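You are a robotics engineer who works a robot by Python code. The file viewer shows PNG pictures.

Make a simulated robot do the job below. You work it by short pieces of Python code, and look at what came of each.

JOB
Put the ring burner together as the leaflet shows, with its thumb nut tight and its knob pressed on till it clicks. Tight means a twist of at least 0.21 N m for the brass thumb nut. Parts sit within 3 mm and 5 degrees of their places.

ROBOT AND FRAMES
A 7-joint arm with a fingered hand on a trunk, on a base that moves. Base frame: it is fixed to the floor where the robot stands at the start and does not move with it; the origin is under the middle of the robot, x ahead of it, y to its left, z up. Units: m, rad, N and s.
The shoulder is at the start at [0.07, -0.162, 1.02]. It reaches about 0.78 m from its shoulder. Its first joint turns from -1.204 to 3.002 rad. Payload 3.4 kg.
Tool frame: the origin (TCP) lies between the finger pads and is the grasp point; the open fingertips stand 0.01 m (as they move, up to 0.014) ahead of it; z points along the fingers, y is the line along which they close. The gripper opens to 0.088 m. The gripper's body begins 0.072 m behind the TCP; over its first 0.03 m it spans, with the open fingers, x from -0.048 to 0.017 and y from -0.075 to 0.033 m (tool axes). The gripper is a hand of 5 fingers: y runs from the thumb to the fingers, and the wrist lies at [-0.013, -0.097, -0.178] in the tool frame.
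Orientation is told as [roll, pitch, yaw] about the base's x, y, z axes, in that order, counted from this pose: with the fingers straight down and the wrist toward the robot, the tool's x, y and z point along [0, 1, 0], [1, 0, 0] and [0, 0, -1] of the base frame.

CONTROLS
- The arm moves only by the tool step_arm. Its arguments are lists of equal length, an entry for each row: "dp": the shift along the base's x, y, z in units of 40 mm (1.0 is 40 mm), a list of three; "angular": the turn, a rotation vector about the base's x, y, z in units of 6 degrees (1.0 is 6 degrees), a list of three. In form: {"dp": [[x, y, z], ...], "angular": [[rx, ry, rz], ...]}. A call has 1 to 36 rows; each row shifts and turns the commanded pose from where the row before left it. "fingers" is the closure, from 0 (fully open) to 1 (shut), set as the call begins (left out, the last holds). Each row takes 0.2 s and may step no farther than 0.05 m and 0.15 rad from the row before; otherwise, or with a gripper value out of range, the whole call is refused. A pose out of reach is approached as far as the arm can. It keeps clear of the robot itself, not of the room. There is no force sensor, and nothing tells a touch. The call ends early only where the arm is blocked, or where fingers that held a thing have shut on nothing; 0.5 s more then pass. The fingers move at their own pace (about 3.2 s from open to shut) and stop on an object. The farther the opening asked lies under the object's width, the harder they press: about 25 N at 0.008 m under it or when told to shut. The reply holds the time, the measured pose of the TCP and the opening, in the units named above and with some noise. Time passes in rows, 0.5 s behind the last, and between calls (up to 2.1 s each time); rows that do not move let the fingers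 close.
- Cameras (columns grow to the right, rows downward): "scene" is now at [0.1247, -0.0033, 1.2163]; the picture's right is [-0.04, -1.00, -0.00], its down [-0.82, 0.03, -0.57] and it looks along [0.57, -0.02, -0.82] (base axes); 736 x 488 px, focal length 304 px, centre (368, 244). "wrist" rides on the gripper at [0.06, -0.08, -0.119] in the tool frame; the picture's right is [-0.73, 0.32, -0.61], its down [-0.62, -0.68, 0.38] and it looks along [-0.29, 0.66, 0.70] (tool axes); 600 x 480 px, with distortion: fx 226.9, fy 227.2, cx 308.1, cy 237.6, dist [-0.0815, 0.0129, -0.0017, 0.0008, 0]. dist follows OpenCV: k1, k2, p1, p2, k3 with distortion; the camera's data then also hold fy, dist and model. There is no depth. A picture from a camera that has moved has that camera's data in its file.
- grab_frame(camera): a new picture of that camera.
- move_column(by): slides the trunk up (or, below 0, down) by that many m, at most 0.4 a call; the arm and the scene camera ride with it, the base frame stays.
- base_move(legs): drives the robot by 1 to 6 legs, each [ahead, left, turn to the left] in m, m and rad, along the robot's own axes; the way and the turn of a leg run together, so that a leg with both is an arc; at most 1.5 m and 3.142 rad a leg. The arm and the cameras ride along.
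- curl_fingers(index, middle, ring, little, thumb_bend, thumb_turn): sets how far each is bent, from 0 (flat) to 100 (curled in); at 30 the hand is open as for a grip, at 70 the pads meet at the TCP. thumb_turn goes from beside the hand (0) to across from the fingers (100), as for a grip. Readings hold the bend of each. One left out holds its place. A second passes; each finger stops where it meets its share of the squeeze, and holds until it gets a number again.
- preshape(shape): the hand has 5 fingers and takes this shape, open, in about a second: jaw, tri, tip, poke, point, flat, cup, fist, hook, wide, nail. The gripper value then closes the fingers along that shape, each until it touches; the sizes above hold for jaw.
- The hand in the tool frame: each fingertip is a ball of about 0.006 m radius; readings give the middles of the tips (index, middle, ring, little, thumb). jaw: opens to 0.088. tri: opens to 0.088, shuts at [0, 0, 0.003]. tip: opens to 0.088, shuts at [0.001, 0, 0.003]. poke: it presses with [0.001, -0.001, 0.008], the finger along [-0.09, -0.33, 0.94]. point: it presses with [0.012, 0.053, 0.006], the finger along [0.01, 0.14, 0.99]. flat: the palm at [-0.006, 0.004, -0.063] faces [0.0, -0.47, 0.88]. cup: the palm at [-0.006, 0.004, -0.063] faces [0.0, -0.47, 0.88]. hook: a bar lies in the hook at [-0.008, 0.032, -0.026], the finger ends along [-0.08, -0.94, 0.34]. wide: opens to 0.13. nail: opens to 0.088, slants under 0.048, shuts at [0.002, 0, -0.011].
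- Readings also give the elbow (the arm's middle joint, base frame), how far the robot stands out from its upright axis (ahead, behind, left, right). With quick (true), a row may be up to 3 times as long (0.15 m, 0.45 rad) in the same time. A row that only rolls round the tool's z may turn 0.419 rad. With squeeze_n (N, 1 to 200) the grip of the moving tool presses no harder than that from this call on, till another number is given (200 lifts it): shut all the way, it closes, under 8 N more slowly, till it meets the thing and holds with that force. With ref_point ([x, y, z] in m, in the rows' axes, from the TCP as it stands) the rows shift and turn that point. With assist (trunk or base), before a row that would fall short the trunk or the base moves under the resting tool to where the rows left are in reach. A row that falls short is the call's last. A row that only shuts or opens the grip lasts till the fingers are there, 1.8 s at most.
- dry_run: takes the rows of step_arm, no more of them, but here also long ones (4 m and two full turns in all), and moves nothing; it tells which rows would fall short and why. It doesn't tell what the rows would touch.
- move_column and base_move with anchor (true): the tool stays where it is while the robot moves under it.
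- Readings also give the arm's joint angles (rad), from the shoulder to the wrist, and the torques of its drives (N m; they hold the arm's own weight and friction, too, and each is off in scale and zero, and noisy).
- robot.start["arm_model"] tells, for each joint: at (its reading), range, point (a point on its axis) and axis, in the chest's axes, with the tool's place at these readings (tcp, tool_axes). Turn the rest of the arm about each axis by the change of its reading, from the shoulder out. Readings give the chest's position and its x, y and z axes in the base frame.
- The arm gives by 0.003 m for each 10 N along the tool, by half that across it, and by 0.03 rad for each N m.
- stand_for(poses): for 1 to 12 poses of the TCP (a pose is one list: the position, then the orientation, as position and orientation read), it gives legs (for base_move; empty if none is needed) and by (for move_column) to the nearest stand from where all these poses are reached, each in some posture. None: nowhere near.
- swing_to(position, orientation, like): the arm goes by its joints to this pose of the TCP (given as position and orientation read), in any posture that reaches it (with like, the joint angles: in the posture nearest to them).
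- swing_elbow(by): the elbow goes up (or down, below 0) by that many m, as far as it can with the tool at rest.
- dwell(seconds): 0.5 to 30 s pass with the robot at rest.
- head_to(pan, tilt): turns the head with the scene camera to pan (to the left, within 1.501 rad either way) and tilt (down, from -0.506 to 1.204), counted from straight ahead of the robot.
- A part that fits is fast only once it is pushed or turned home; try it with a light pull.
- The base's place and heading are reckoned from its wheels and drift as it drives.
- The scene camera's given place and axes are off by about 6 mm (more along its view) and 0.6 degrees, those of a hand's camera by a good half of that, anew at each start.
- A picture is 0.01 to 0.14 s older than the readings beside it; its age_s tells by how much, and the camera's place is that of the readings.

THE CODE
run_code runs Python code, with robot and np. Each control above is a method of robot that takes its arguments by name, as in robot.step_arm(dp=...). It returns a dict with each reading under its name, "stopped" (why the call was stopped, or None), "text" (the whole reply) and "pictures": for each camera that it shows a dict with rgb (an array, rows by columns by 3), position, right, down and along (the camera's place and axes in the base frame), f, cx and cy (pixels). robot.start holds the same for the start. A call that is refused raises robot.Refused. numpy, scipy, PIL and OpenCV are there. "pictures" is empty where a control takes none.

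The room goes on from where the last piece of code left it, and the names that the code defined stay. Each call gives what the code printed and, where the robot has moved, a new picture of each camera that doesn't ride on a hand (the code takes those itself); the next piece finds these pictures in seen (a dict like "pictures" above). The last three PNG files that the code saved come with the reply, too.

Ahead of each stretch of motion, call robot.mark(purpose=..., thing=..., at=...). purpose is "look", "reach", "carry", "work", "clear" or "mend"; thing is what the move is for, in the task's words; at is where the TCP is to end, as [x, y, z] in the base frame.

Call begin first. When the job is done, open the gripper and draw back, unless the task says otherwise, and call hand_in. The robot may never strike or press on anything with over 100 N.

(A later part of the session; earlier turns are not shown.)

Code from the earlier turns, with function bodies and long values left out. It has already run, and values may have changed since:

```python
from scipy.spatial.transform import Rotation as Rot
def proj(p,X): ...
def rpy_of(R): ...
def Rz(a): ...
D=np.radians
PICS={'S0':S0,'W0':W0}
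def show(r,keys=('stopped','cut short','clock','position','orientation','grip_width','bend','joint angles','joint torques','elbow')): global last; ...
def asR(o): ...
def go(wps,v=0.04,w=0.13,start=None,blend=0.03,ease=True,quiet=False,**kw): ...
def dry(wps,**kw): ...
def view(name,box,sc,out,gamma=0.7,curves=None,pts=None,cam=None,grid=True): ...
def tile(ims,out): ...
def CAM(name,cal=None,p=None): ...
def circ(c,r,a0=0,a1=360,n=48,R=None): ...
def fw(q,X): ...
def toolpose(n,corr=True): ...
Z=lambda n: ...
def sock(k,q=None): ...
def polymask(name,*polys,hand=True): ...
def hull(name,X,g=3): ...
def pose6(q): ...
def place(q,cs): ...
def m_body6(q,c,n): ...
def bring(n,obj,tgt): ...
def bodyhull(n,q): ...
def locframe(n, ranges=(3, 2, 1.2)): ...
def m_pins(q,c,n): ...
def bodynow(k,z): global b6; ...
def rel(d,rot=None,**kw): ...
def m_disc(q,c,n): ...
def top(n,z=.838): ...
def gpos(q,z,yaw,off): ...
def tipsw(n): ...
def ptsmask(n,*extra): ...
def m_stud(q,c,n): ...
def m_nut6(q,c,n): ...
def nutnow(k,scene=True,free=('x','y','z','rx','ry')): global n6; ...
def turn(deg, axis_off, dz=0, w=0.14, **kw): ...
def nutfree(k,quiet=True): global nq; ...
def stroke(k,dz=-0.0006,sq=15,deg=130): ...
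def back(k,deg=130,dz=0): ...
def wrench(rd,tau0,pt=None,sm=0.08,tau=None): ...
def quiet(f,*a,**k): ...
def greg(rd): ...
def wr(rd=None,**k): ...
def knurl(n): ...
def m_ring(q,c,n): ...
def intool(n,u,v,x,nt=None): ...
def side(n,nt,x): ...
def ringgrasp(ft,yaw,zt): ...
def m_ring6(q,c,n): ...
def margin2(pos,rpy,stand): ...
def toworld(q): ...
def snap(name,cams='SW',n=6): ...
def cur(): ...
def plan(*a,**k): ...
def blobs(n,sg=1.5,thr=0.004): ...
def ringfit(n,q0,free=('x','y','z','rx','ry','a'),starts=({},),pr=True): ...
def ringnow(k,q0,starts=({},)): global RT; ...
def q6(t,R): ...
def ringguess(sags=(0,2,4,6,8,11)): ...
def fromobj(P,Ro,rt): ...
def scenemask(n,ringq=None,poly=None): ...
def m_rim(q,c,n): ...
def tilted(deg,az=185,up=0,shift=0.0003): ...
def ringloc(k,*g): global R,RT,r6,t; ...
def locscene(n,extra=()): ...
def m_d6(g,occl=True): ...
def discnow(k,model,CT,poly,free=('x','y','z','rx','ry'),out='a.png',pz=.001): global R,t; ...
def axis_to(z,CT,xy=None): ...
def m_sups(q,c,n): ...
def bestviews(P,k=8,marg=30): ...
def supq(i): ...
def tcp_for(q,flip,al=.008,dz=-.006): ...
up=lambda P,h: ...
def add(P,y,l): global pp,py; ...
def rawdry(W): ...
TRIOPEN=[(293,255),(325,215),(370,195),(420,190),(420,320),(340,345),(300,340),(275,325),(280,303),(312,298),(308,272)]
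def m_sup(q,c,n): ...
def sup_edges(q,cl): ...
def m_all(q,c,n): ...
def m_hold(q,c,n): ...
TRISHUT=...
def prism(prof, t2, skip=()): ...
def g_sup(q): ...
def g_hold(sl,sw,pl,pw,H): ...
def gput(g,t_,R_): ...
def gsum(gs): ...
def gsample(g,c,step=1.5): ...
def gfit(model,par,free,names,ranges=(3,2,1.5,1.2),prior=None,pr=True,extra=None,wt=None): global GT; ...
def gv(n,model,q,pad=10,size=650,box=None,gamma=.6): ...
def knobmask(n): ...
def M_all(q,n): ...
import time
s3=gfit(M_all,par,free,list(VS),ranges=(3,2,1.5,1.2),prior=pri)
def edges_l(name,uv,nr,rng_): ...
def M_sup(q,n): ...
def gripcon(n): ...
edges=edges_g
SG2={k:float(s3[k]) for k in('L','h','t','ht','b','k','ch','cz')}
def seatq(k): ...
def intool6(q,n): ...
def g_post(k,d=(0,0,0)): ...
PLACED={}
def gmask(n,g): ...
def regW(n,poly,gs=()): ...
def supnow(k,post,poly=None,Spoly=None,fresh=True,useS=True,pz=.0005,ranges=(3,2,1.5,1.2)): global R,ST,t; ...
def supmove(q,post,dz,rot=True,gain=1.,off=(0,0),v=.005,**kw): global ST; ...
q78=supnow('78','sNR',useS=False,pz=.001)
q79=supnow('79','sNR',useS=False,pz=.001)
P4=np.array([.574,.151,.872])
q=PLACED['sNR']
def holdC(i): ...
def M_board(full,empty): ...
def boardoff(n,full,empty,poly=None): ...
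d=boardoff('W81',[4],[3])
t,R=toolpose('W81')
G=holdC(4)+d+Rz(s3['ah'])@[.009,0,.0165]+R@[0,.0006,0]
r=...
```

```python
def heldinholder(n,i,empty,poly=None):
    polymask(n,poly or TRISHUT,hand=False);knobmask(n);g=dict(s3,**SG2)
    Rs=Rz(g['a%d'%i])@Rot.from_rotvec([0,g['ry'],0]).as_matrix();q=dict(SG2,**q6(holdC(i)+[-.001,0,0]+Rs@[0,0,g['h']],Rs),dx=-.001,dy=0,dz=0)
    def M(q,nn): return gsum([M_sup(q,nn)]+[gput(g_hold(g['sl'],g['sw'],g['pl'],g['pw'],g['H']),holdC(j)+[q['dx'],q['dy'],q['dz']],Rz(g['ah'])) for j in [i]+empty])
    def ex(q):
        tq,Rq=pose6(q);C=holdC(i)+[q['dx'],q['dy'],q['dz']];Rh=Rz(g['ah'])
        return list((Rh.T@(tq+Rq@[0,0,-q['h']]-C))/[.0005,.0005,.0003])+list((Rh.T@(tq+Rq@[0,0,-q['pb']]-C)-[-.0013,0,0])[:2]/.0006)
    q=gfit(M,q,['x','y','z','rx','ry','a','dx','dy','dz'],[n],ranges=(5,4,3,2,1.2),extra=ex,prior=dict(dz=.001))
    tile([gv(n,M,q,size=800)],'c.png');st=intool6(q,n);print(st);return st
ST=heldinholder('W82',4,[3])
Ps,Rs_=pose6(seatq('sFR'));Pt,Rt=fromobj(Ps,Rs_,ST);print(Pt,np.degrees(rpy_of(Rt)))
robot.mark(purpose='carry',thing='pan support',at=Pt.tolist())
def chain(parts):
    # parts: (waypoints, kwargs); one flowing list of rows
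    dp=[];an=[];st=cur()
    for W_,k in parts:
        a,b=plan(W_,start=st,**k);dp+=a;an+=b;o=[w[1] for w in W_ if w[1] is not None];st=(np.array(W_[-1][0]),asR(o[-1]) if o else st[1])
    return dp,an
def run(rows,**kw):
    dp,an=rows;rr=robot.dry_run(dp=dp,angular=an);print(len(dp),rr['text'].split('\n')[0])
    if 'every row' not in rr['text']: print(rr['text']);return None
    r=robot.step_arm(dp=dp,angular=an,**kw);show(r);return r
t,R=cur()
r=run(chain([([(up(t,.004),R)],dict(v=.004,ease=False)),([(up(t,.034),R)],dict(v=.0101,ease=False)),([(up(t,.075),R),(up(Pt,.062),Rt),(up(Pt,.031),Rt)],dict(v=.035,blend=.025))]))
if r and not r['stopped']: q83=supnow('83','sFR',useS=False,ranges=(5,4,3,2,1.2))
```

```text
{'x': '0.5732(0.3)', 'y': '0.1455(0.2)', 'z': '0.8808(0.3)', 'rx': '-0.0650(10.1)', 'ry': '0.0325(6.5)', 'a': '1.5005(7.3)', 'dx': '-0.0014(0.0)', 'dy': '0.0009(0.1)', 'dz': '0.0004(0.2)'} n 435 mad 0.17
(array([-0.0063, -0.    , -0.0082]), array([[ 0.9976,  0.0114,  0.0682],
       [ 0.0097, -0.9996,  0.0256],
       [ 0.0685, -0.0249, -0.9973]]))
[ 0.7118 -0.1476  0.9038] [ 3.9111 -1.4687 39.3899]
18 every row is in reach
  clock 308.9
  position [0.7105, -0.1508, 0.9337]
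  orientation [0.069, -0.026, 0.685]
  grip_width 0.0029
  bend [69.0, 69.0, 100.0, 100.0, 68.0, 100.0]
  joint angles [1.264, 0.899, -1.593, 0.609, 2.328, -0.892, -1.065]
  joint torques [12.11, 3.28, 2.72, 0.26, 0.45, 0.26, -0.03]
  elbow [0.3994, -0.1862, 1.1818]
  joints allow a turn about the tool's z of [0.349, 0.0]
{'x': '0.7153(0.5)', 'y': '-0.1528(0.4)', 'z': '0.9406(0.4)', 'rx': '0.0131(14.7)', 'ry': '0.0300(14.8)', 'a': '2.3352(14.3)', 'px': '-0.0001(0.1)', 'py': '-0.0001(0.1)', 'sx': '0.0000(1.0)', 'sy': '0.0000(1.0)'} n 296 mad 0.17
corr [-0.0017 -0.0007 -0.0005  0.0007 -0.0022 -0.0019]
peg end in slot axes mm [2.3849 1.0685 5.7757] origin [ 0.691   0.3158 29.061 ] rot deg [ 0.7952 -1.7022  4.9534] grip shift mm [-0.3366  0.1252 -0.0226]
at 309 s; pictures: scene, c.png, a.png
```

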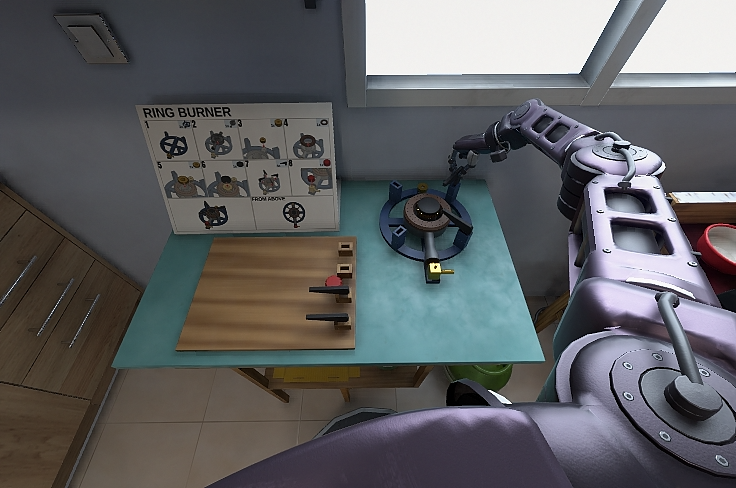

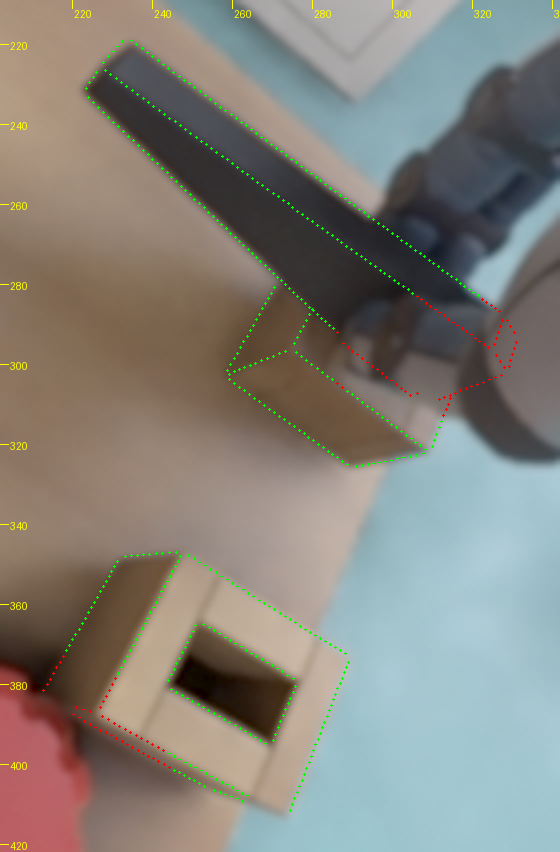

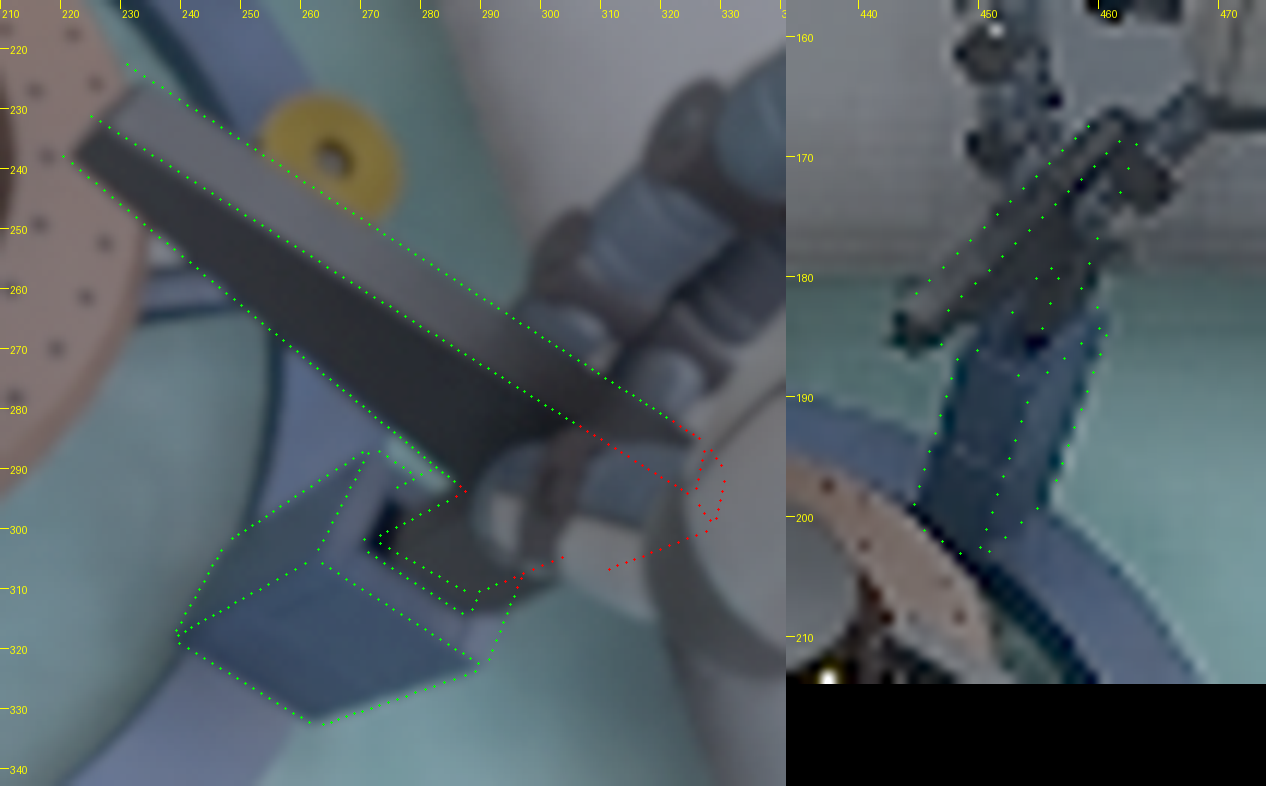

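```python
def escore(n,g):
    c=CAM(n);idx,f_,uv,nr=gsample(g,c);e,ok=edges(n,uv,nr,1.5);d=((e-uv)*nr).sum(1)
    m=PICS[n]['mask'][np.clip(uv[:,1].astype(int),0,479),np.clip(uv[:,0].astype(int),0,599)]>0
    w=1/np.sqrt(np.bincount(idx)[idx]);return (w*ok*np.exp(-d**2/.5))[m].sum()/w[m].sum()
def reseat(n,post=None,N=24,poly=None,sig=(.0012,.0005,.0008),sr=(1.5,2,3)):
    # multi-start fit of the held support; updates ST
    global ST
    t,R=toolpose(n);g0=ST[1].T@(np.array([0,0,.002])-ST[0]);rg=np.random.default_rng(0);out=[]
    def ex(q):
        tq,Rq=pose6(q);return list((Rq.T@(t+R@[0,0,.002]-tq)-g0)/sig)
    M=(lambda q,nn:gsum([M_sup(q,nn),g_post(post)])) if post else M_sup
    for i in range(N):
        Rq=R@ST[1]@Rot.from_rotvec(D(1)*rg.normal(size=3)*sr*(i>0)).as_matrix();tq=t+R@[0,0,.002]-Rq@(g0+rg.normal(size=3)*sig*(i>0))
        q=gfit(M,dict(SG2,**q6(tq,Rq)),['x','y','z','rx','ry','a'],[n],ranges=(4,3,2,1.2),extra=ex,pr=False);out.append((escore(n,M(q,n)),q))
    out.sort(key=lambda a:-a[0]);print([round(o[0],2) for o in out[:8]],'grip shift',np.array(ex(out[0][1]))*sig*1e3);ST=intool6(out[0][1],n);return out[0][1]
ST0=ST;t0=time.time();reseat('W83','sFR');print(time.time()-t0)
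q83w=supnow('83','sFR',fresh=False,useS=False,pz=.001,ranges=(1.5,1.2))
q83=supnow('83','sFR',fresh=False,useS=True,pz=.001,ranges=(2,1.5,1.2),Spoly=[(458,173),(461,169),(470,162),(470,180),(460,179),(458,177)])
tile([view('W83',(262,280,312,325),16,None,gamma=.5),view('S83',(438,160,474,196),20,None,gamma=.5)],'b.png')
```

```text
[np.float64(0.66), np.float64(0.66), np.float64(0.66), np.float64(0.66), np.float64(0.66), np.float64(0.66), np.float64(0.61), np.float64(0.61)] grip shift [ 1.4809 -0.5259 -0.6537]
7.495797634124756
{'x': '0.7157(0.2)', 'y': '-0.1545(0.2)', 'z': '0.9420(0.4)', 'rx': '-0.0195(5.9)', 'ry': '0.0277(5.0)', 'a': '2.3191(4.4)', 'px': '-0.0001(0.1)', 'py': '-0.0001(0.1)', 'sx': '0.0000(1.0)', 'sy': '0.0000(1.0)'} n 318 mad 0.17
corr [-0.0017 -0.0006 -0.0005  0.0006 -0.0022 -0.0021]
peg end in slot axes mm [-0.5271  2.7402  7.158 ] origin [-0.9322  1.0958 30.4493] rot deg [ 1.9326 -0.195   4.0542] grip shift mm [-0.0089 -0.362  -0.5305]
{'x': '0.7158(0.2)', 'y': '-0.1543(0.2)', 'z': '0.9417(0.4)', 'rx': '-0.0236(5.7)', 'ry': '0.0274(5.0)', 'a': '2.3171(4.3)', 'px': '-0.0001(0.1)', 'py': '-0.0001(0.1)', 'sx': '0.0003(0.5)', 'sy': '0.0001(0.4)'} n 390 mad 0.17
corr [-0.0017 -0.0006 -0.0005  0.0006 -0.0022 -0.0021]
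peg end in slot axes mm [-0.6359  2.6527  6.8941] origin [-0.8784  0.8966 30.1825] rot deg [ 2.0736 -0.0036  3.946 ] grip shift mm [-0.011  -0.1627 -0.2409]
at 309 s; pictures: a.png, b.png
```

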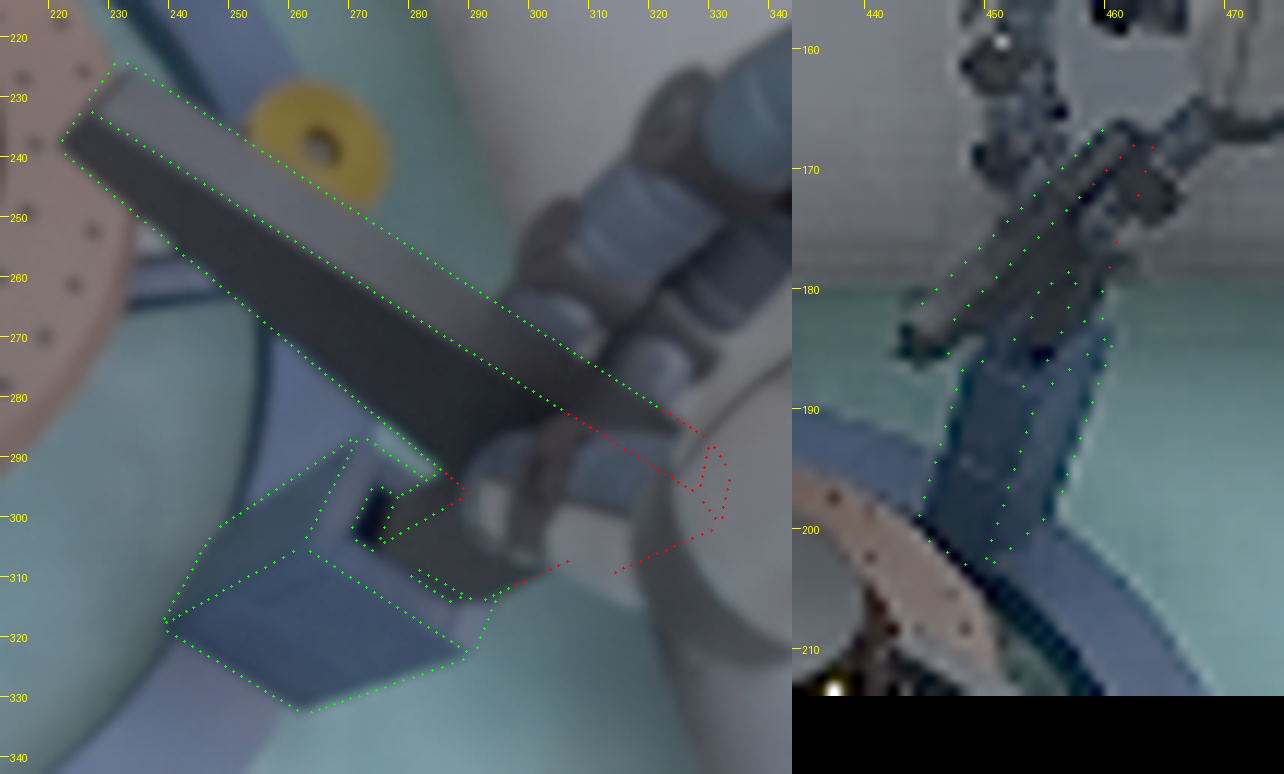

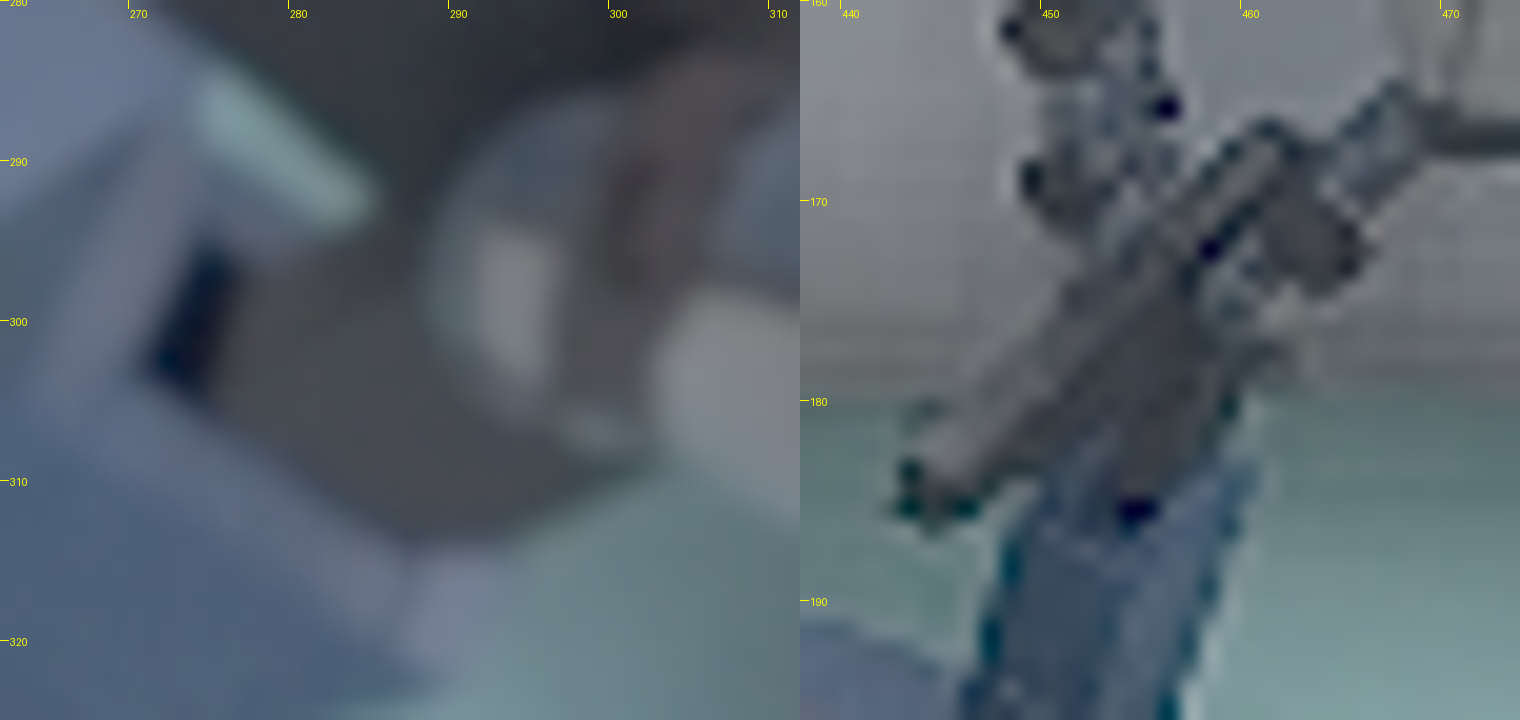

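```python
def supdry(q,post):
    st=intool6(q,lastW);Ps,Rs_=pose6(seatq(post));Pt,Rt=fromobj(Ps,Rs_,st);return 'every row' in dry([(up(Pt,.025),Rt),(up(Pt,-.005),Rt)],v=.005)['text']
lastW='W83'
if supdry(q83,'sFR'):
    r=supmove(q83,'sFR',-.0045,v=.003);print(last['joint angles'],last['chest position']);q84=supnow('84','sFR',useS=False);wr()
```

```text
9 every row is in reach
fingertips at the last pose, as now bent (base frame): [[0.711, -0.138, 0.896], [0.72, -0.15, 0.895], [0.718, -0.173, 0.951], [0.723, -0.182, 0.954], [0.704, -0.153, 0.896]]
move [ 1.0426  1.555  -4.458 ]
  position [0.7103, -0.1484, 0.9301]
  orientation [0.069, -0.062, 0.623]
  grip_width 0.0029
  joint torques [10.93, 3.37, 3.53, 0.26, 0.45, 0.31, -0.03]
  joints allow a turn about the tool's z of [0.349, -0.175]
[1.243, 0.949, -1.59, 0.717, 2.321, -0.784, -0.991] [0.0486, 0.1295, 1.2493]
{'x': '0.7161(0.2)', 'y': '-0.1538(0.2)', 'z': '0.9386(0.3)', 'rx': '-0.0001(5.3)', 'ry': '0.0035(5.0)', 'a': '2.2555(4.2)', 'px': '-0.0001(0.1)', 'py': '-0.0001(0.1)', 'sx': '0.0000(1.0)', 'sy': '0.0000(1.0)'} n 320 mad 0.1
corr [-0.0002  0.0009  0.0017  0.0009  0.0023  0.0003]
peg end in slot axes mm [-0.1829  0.4482  3.7467] origin [-0.5841  0.3096 27.066 ] rot deg [ 0.1625 -0.1214  0.3964] grip shift mm [ 0.0442 -0.1437 -0.1362]
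  hand exerts F [0.  0.4 0.8] M [-0.004 -0.005 -0.068] sd [0.76 0.53 0.98 0.08 0.08 0.07]
at 310 s; pictures: scene, a.png
```

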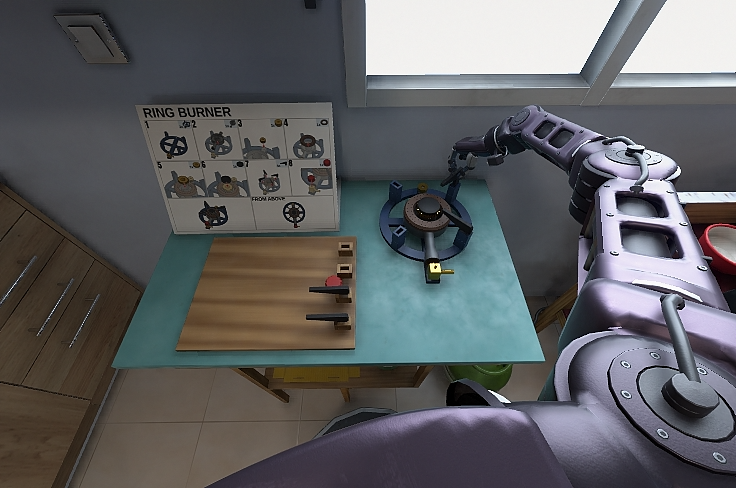

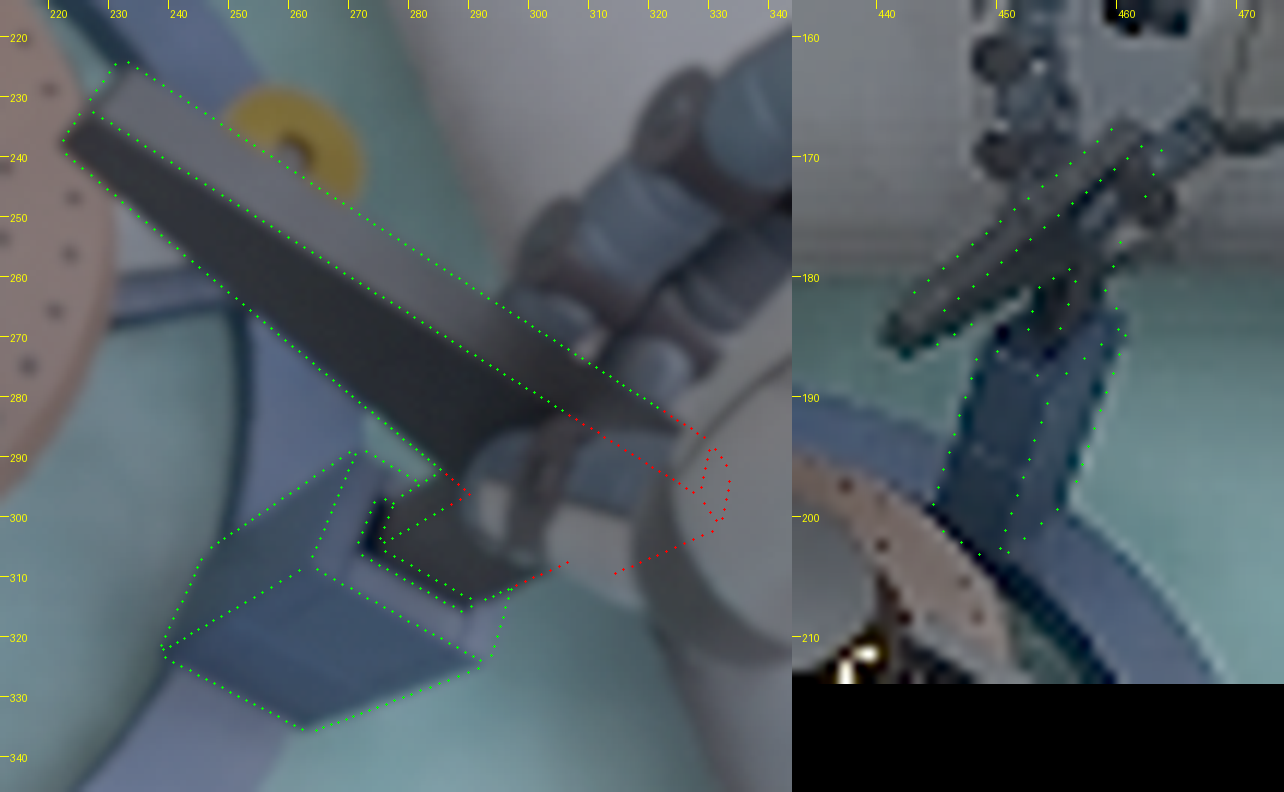

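```python
r=supmove(q84,'sFR',-.009,rot=False,off=(.0001,.0002),v=.003);q85=supnow('85','sFR',useS=False);F=wr()
if F[2]>-2.0 and not r['stopped']:
    dz=.9102-q85['z']-.0018;print('rest',dz)
    r=supmove(q85,'sFR',dz,rot=False,gain=.5,v=.005);q86=supnow('86','sFR',useS=False,pz=.001);F=wr()
```

```text
move [ 0.0159  0.376  -9.    ]
  position [0.7108, -0.1479, 0.9199]
  orientation [0.07, -0.061, 0.624]
  grip_width 0.0025
  joint torques [11.37, 3.83, 2.67, 0.1, 0.29, 0.54, -0.04]
  joints allow a turn about the tool's z of [0.349, 0.0]
{'x': '0.7149(0.2)', 'y': '-0.1531(0.2)', 'z': '0.9297(0.3)', 'rx': '-0.0088(7.2)', 'ry': '-0.0218(6.1)', 'a': '2.2070(5.8)', 'px': '0.0002(0.1)', 'py': '0.0002(0.1)', 'sx': '0.0000(1.0)', 'sy': '0.0000(1.0)'} n 300 mad 0.17
corr [ 0.0001 -0.0009 -0.0008 -0.0005 -0.0009  0.0008]
peg end in slot axes mm [-0.0547  0.6102 -5.2051] origin [ 0.6288  1.1721 18.1079] rot deg [-0.6802  1.1598 -2.3895] grip shift mm [-0.7152 -0.718  -0.0904]
  hand exerts F [ 1.3 -0.1 -0.9] M [-0.02  -0.001 -0.117] sd [0.76 0.52 0.99 0.08 0.08 0.07]
rest -0.021274518987875555
move [  0.2205   0.2126 -21.2745]
  position [0.7116, -0.1483, 0.903]
  orientation [0.068, -0.063, 0.617]
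  grip_width 0.0033
  joint torques [8.16, 2.25, 1.67, 0.17, 0.2, -0.2, -0.11]
  joints allow a turn about the tool's z of [0.349, 0.0]
{'x': '0.7153(0.4)', 'y': '-0.1535(0.3)', 'z': '0.9124(0.6)', 'rx': '0.0110(16.9)', 'ry': '-0.0077(9.5)', 'a': '2.2100(13.2)', 'px': '0.0004(0.1)', 'py': '0.0004(0.1)', 'sx': '0.0000(1.0)', 'sy': '0.0000(1.0)'} n 265 mad 0.17
corr [-0.0002 -0.0001  0.0002 -0.0015  0.0004 -0.0002]
peg end in slot axes mm [  0.4668   0.7078 -22.4973] origin [-0.0127  1.3387  0.8174] rot deg [-0.7352 -0.2288 -2.2079] grip shift mm [ 0.0321  0.0086 -0.4732]
  hand exerts F [-1.1  0.9 -3.6] M [ 0.038 -0.012  0.017] sd [0.76 0.52 1.01 0.08 0.08 0.07]
at 314 s; pictures: scene, a.png
```

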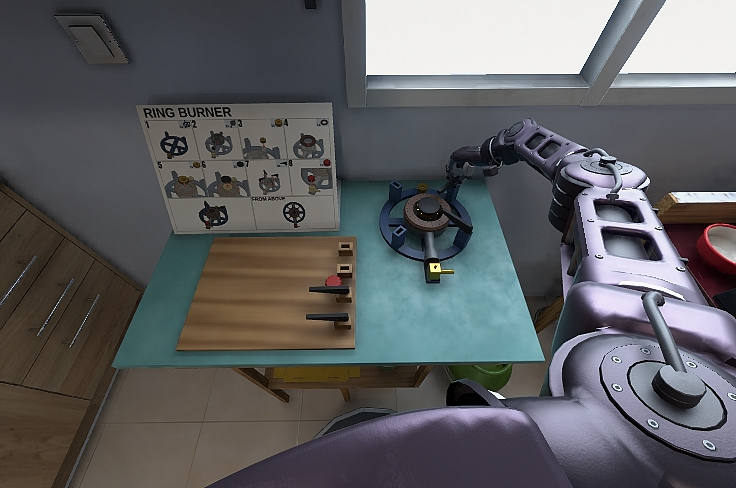

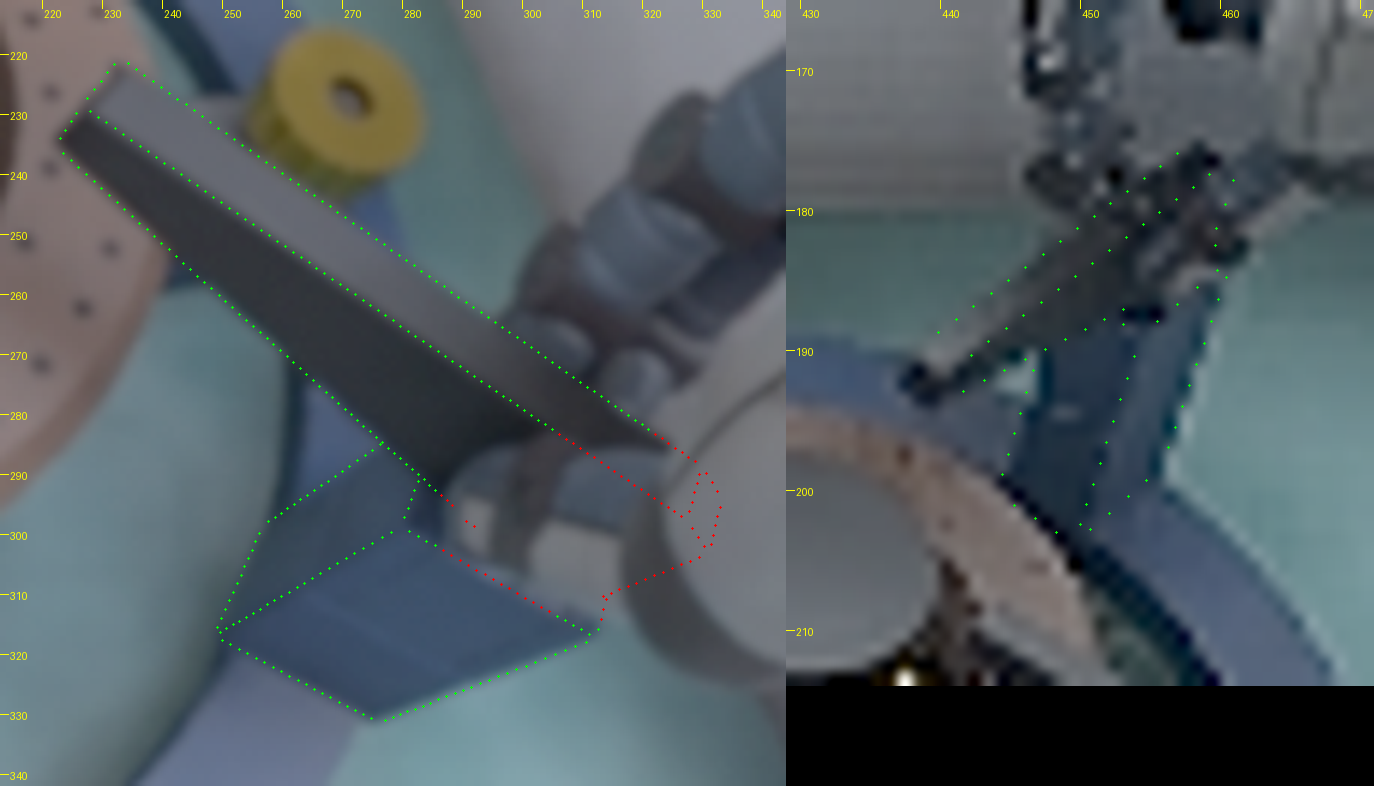

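```python
def seatfit(names,post,q0=None,out='a.png',pr=False):
    Ps,Rs_=pose6(seatq(post));q=dict(q0 or dict(seatq(post),z=.9105),px=0,py=0,pz=0)
    def M(q,nn): return gsum([M_sup(q,nn),g_post(post,[q['px'],q['py'],q['pz']])])
    def ex(q):
        tq,Rq=pose6(q);C=Ps+[q['px'],q['py'],0]
        return list((Rs_.T@(tq+Rq@[q['pc'],0,-q['h']]-C))[:2]/[.0005,.0003])+list((Rs_.T@(tq+Rq@[q['pc'],0,-q['pb']]-C))[:2]/[.0005,.0003])
    q=gfit(M,q,['x','y','z','rx','ry','a','px','py','pz'],names,ranges=(3,2,1.5,1.2),extra=ex,prior=dict(px=.001,py=.001,pz=.0005),pr=pr)
    tq,Rq=pose6(q);print(post,names,'origin mm',1e3*Rs_.T@(tq-Ps-[q['px'],q['py'],q['pz']]),'rot deg',np.degrees(Rot.from_matrix(Rs_.T@Rq).as_rotvec()))
    if out:tile([gv(n,M,q,size=700) for n in names[:3]],out)
    return q
seatfit(['W79'],'sNR',q79);regW('W80',TRIOPEN);polymask('W80',[(278,312),(283,299),(322,299),(325,286),(295,262),(295,250),(322,217),(370,195),(420,190),(420,320),(340,340),(300,332),(279,320)],hand=False);qq=seatfit(['W80','S81'],'sNR',out='b.png');seatfit(['W86'],'sFR',q86)
print({k:v for k,v in last.items() if k not in('fingertips',)})
for k in('84','85','86'):print(toolpose('W'+k)[0],PICS['W'+k]['rd']['clock'],PICS['W'+k]['rd']['chest position'],PICS['W'+k]['rd']['joint angles'])
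```

```text
sNR ['W79'] origin mm [-0.3076  0.0697 -1.3764] rot deg [ 0.024  -0.4125 -0.3056]
sNR ['W80', 'S81'] origin mm [ 0.5391 -0.6219 -1.3184] rot deg [0.8716 1.1845 0.4561]
sFR ['W86'] origin mm [-0.049   0.4847 -0.2338] rot deg [-0.5845 -0.109  -2.2542]
{'stopped': None, 'clock': 313.5, 'position': [0.7116, -0.1483, 0.903], 'orientation': [0.068, -0.063, 0.617], 'grip_width': 0.0033, 'shape': 'tri', 'bend': [70.0, 70.0, 100.0, 100.0, 68.0, 100.0], 'joint angles': [1.164, 0.876, -1.525, 0.585, 2.361, -0.798, -1.086], 'joint torques': [8.16, 2.25, 1.67, 0.17, 0.2, -0.2, -0.11], 'elbow': [0.3964, -0.1787, 1.1643], "joints allow a turn about the tool's z of": [0.349, 0.0], 'trunk travel left (down, up)': [-0.736, 0.204], 'robot x, y, heading': [0.0461, 0.1316, 0.227], 'stands out': [0.628, 0.261, 0.261, 0.544], 'chest position': [0.0478, 0.1297, 1.2502], 'chest axes': [[0.975, 0.2223, -0.0004], [-0.2223, 0.975, 0.0021], [0.0008, -0.0019, 1.0]], 'head pan, tilt': [-0.33, 0.951]}
[ 0.7114 -0.1467  0.9298] 310.2 [0.0486, 0.1295, 1.2493] [1.243, 0.949, -1.59, 0.717, 2.321, -0.784, -0.991]
[ 0.7118 -0.1461  0.9207] 311.9 [0.0486, 0.1294, 1.2492] [1.216, 0.925, -1.569, 0.675, 2.335, -0.789, -1.023]
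[ 0.7121 -0.1462  0.9031] 313.5 [0.0478, 0.1297, 1.2502] [1.164, 0.876, -1.525, 0.585, 2.361, -0.798, -1.086]
at 314 s; pictures: b.png, a.png
```

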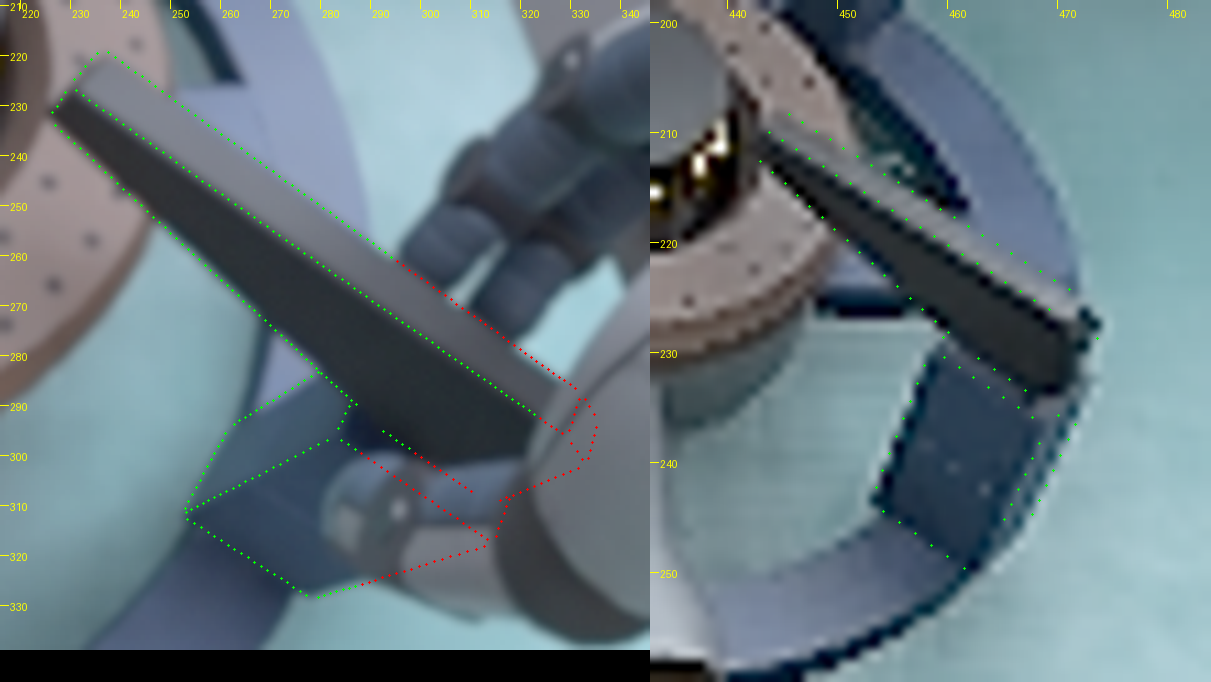

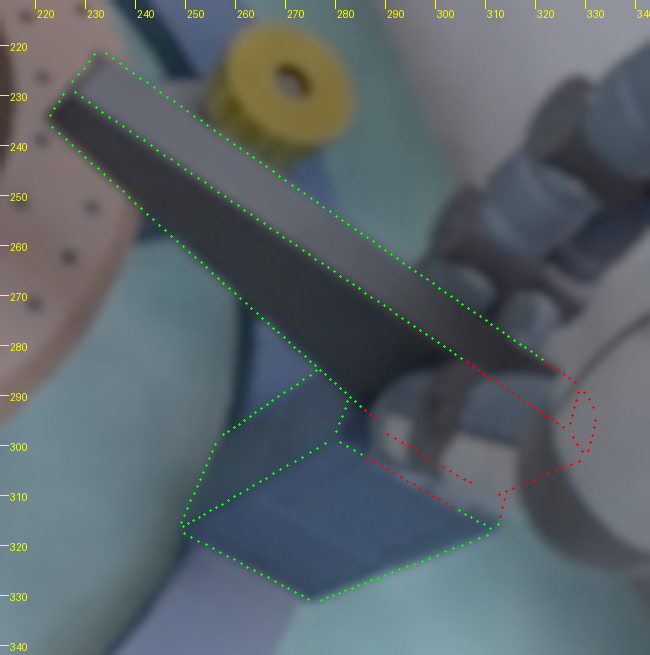

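```python
robot.mark(purpose='work',thing='pan support',at=[0.711,-0.147,0.902])
t,R=cur();dR=Rz(D(2));P,_=sock('sFR');d=dR@(t-P)-(t-P)
rr=dry([(t+d,dR@R)],w=.02)
if 'every row' in rr['text']:
    r=go([(t+d,dR@R)],w=.02,quiet=True);q87=supnow('87','sFR',useS=False,pz=.001);wr();seatfit(['W87'],'sFR',q87)
t,R=cur();robot.mark(purpose='clear',thing='pan support',at=up(t,.04).tolist())
r=robot.step_arm(**Z(1),fingers=0.72);show(r,('stopped','grip_width','position'))
TRIREL=[(278,312),(283,299),(322,299),(325,286),(295,262),(295,250),(322,217),(370,195),(420,190),(420,320),(340,340),(300,332),(279,320)]
snap('88');PLACED['sFR']=dict(seatq('sFR'),z=.9102);regW('W88',TRIREL);locscene('S88');qq=seatfit(['W88'],'sFR',out='b.png')
```

```text
4 every row is in reach
fingertips at the last pose, as now bent (base frame): [[0.713, -0.139, 0.897], [0.719, -0.149, 0.896], [0.72, -0.173, 0.952], [0.726, -0.181, 0.956], [0.705, -0.153, 0.897]]
  position [0.7116, -0.1487, 0.9029]
  orientation [0.073, -0.068, 0.652]
  grip_width 0.0033
  joint torques [8.29, 2.73, 1.49, 0.36, 0.14, -0.21, -0.11]
  joints allow a turn about the tool's z of [0.349, 0.0]
{'x': '0.7148(0.4)', 'y': '-0.1543(0.3)', 'z': '0.9123(0.6)', 'rx': '0.0413(17.5)', 'ry': '-0.0000(9.7)', 'a': '2.2231(13.9)', 'px': '-0.0002(0.1)', 'py': '0.0003(0.1)', 'sx': '0.0000(1.0)', 'sy': '0.0000(1.0)'} n 258 mad 0.08
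corr [-0.001  -0.0004  0.0006 -0.0018 -0.003  -0.0058]
peg end in slot axes mm [  1.2637   0.5192 -22.5258] origin [-0.578   1.7694  0.7437] rot deg [-1.4602 -1.86   -1.4612] grip shift mm [-0.0662  0.0651 -0.9838]
  hand exerts F [-1.2  0.8 -3.7] M [ 0.022 -0.012  0.01 ] sd [0.74 0.52 0.99 0.08 0.08 0.07]
sFR ['W87'] origin mm [-0.5727  0.8101 -0.3257] rot deg [-1.0399 -0.9736 -1.9862]
  position [0.7109, -0.1488, 0.8994]
  grip_width 0.0262
  joints allow a turn about the tool's z of [0.349, 0.0]
sFR ['W88'] origin mm [-0.5371  0.9541  0.0744] rot deg [-1.2745 -0.9572 -1.438 ]
at 316 s; pictures: scene, a.png, b.png
```

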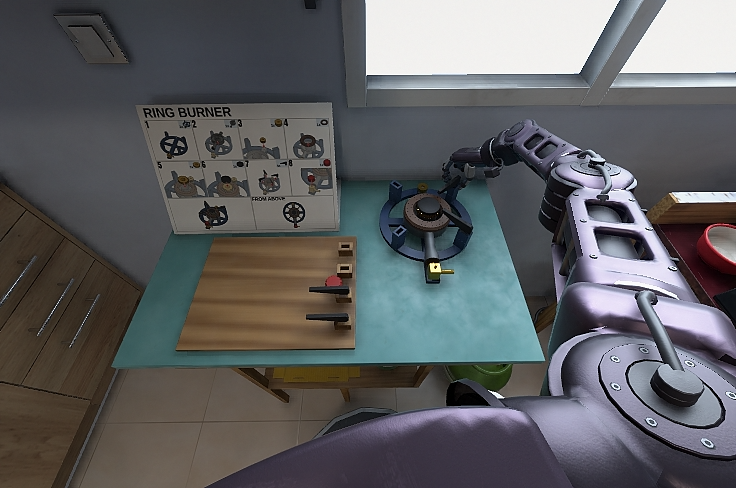

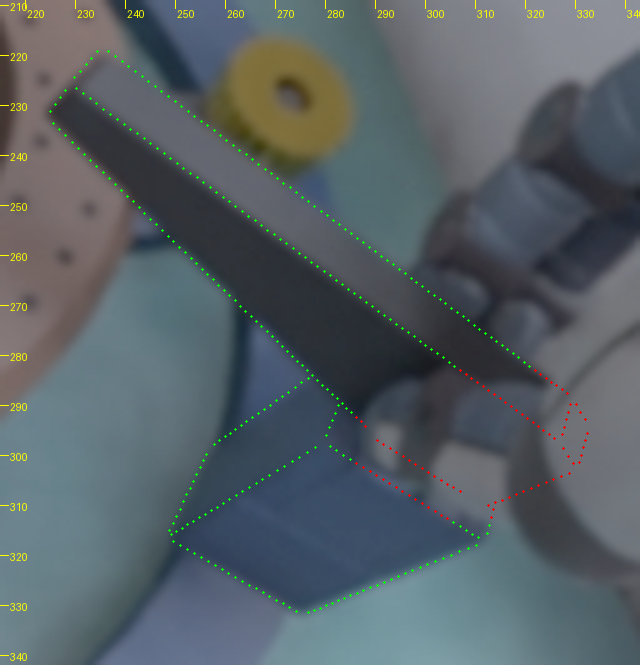

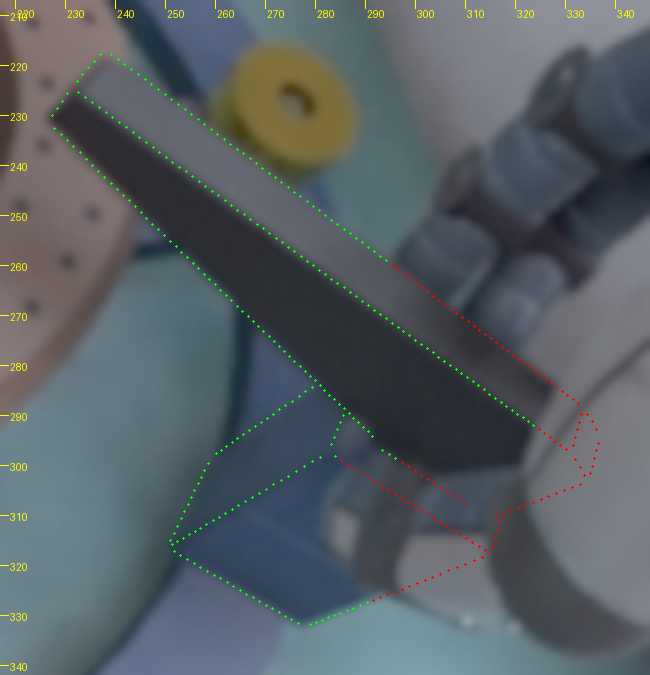

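```python
G=holdC(2)+Rz(s3['ah'])@[.009,0,.0165]
robot.mark(purpose='reach',thing='pan support',at=G.tolist())
t,R=cur()
r=run(chain([([(up(t,.045),R),(t+[-.02,.02,.06],45),(up(G,.06),165),(up(G,.028),175)],dict(v=.03,w=.14,blend=.02))]))
snap('89');locscene('S89')
M=M_board([1,2],[3,4]);z0=dict(dx=0,dy=0,dz=0)
tile([gv('W89',M,z0,box=(0,0,600,480),size=1200)],'a.png');qq=seatfit(['W88','S89'],'sFR',out='b.png')
```

```text
21 every row is in reach
  clock 321.4
  position [0.4537, 0.1609, 0.9012]
  orientation [-0.004, 0.003, 3.051]
  grip_width 0.0258
  bend [59.0, 59.0, 95.0, 97.0, 58.0, 100.0]
  joint angles [1.473, 0.407, -2.035, 1.424, 2.208, -1.285, -2.047]
  joint torques [11.95, -0.6, 3.73, 0.75, 0.37, -0.16, -0.04]
  elbow [0.4572, -0.0413, 1.2064]
  joints allow a turn about the tool's z of [1.396, -1.571]
sFR ['W88', 'S89'] origin mm [-0.4874  0.8998  0.0295] rot deg [-1.2208 -0.7747 -1.5765]
at 321 s; pictures: scene, a.png, b.png
```

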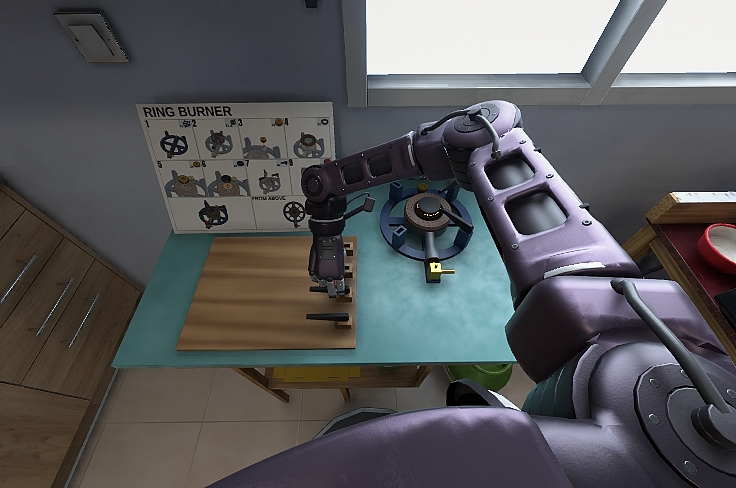

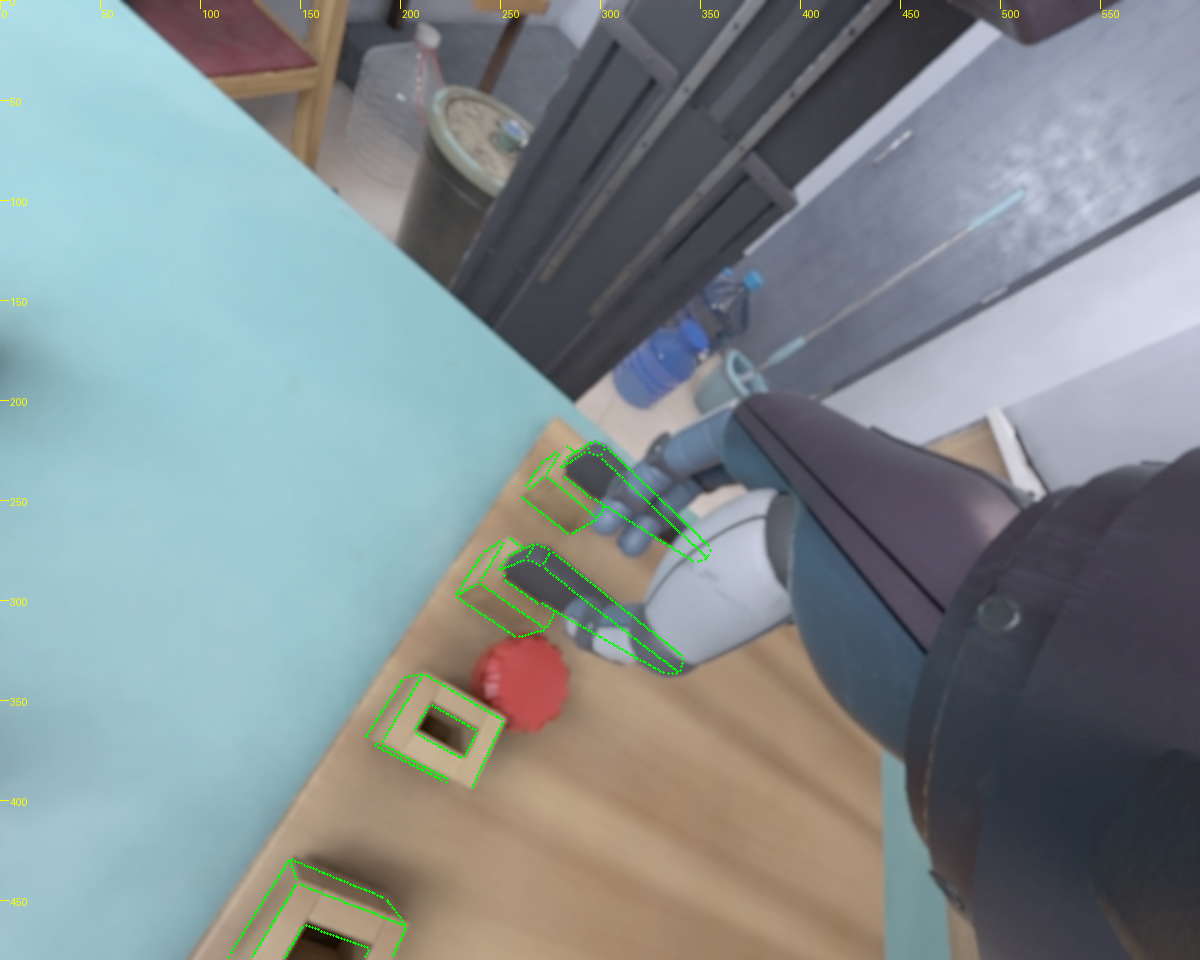

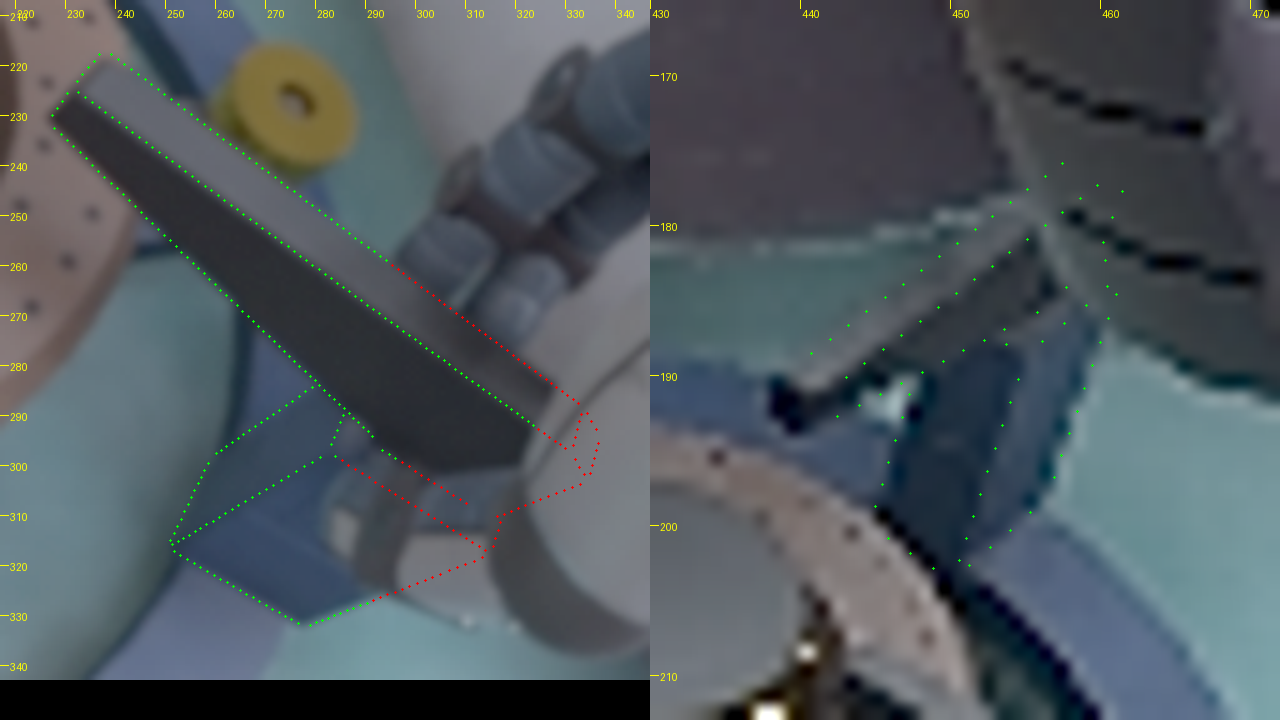

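```python
d=boardoff('W89',[1,2],[3,4]);d89=d
OFF={'W89':d,'W81':np.array([-.0016,-.0003,-.0006]),'W82':np.array([-.0014,.0009,.0004])}
for n in('W71','W72a','W73','W53','W48'):OFF[n]=np.array([s3['d'+a_+n] for a_ in 'xyz'])
ims=[]
for n in('W89','W81','W73','W53'):
    u,v=proj(CAM(n),np.array([[.4855,.1705,.842]]))[0].astype(int)
    ims.append(view(n,(u-42,v-42,u+42,v+42),6,None,curves=[circ(np.array([.4855,.1705,.851])+OFF[n],.017),circ(np.array([.4855,.1705,.829])+OFF[n],.017)]))
tile(ims,'a.png');view('S89',(300,250,365,330),12,'c.png')
```

```text
{'dx': '-0.0008(0.0)', 'dy': '0.0004(0.0)', 'dz': '-0.0005(0.1)'} n 595 mad 0.19
at 321 s; pictures: b.png, c.png
```

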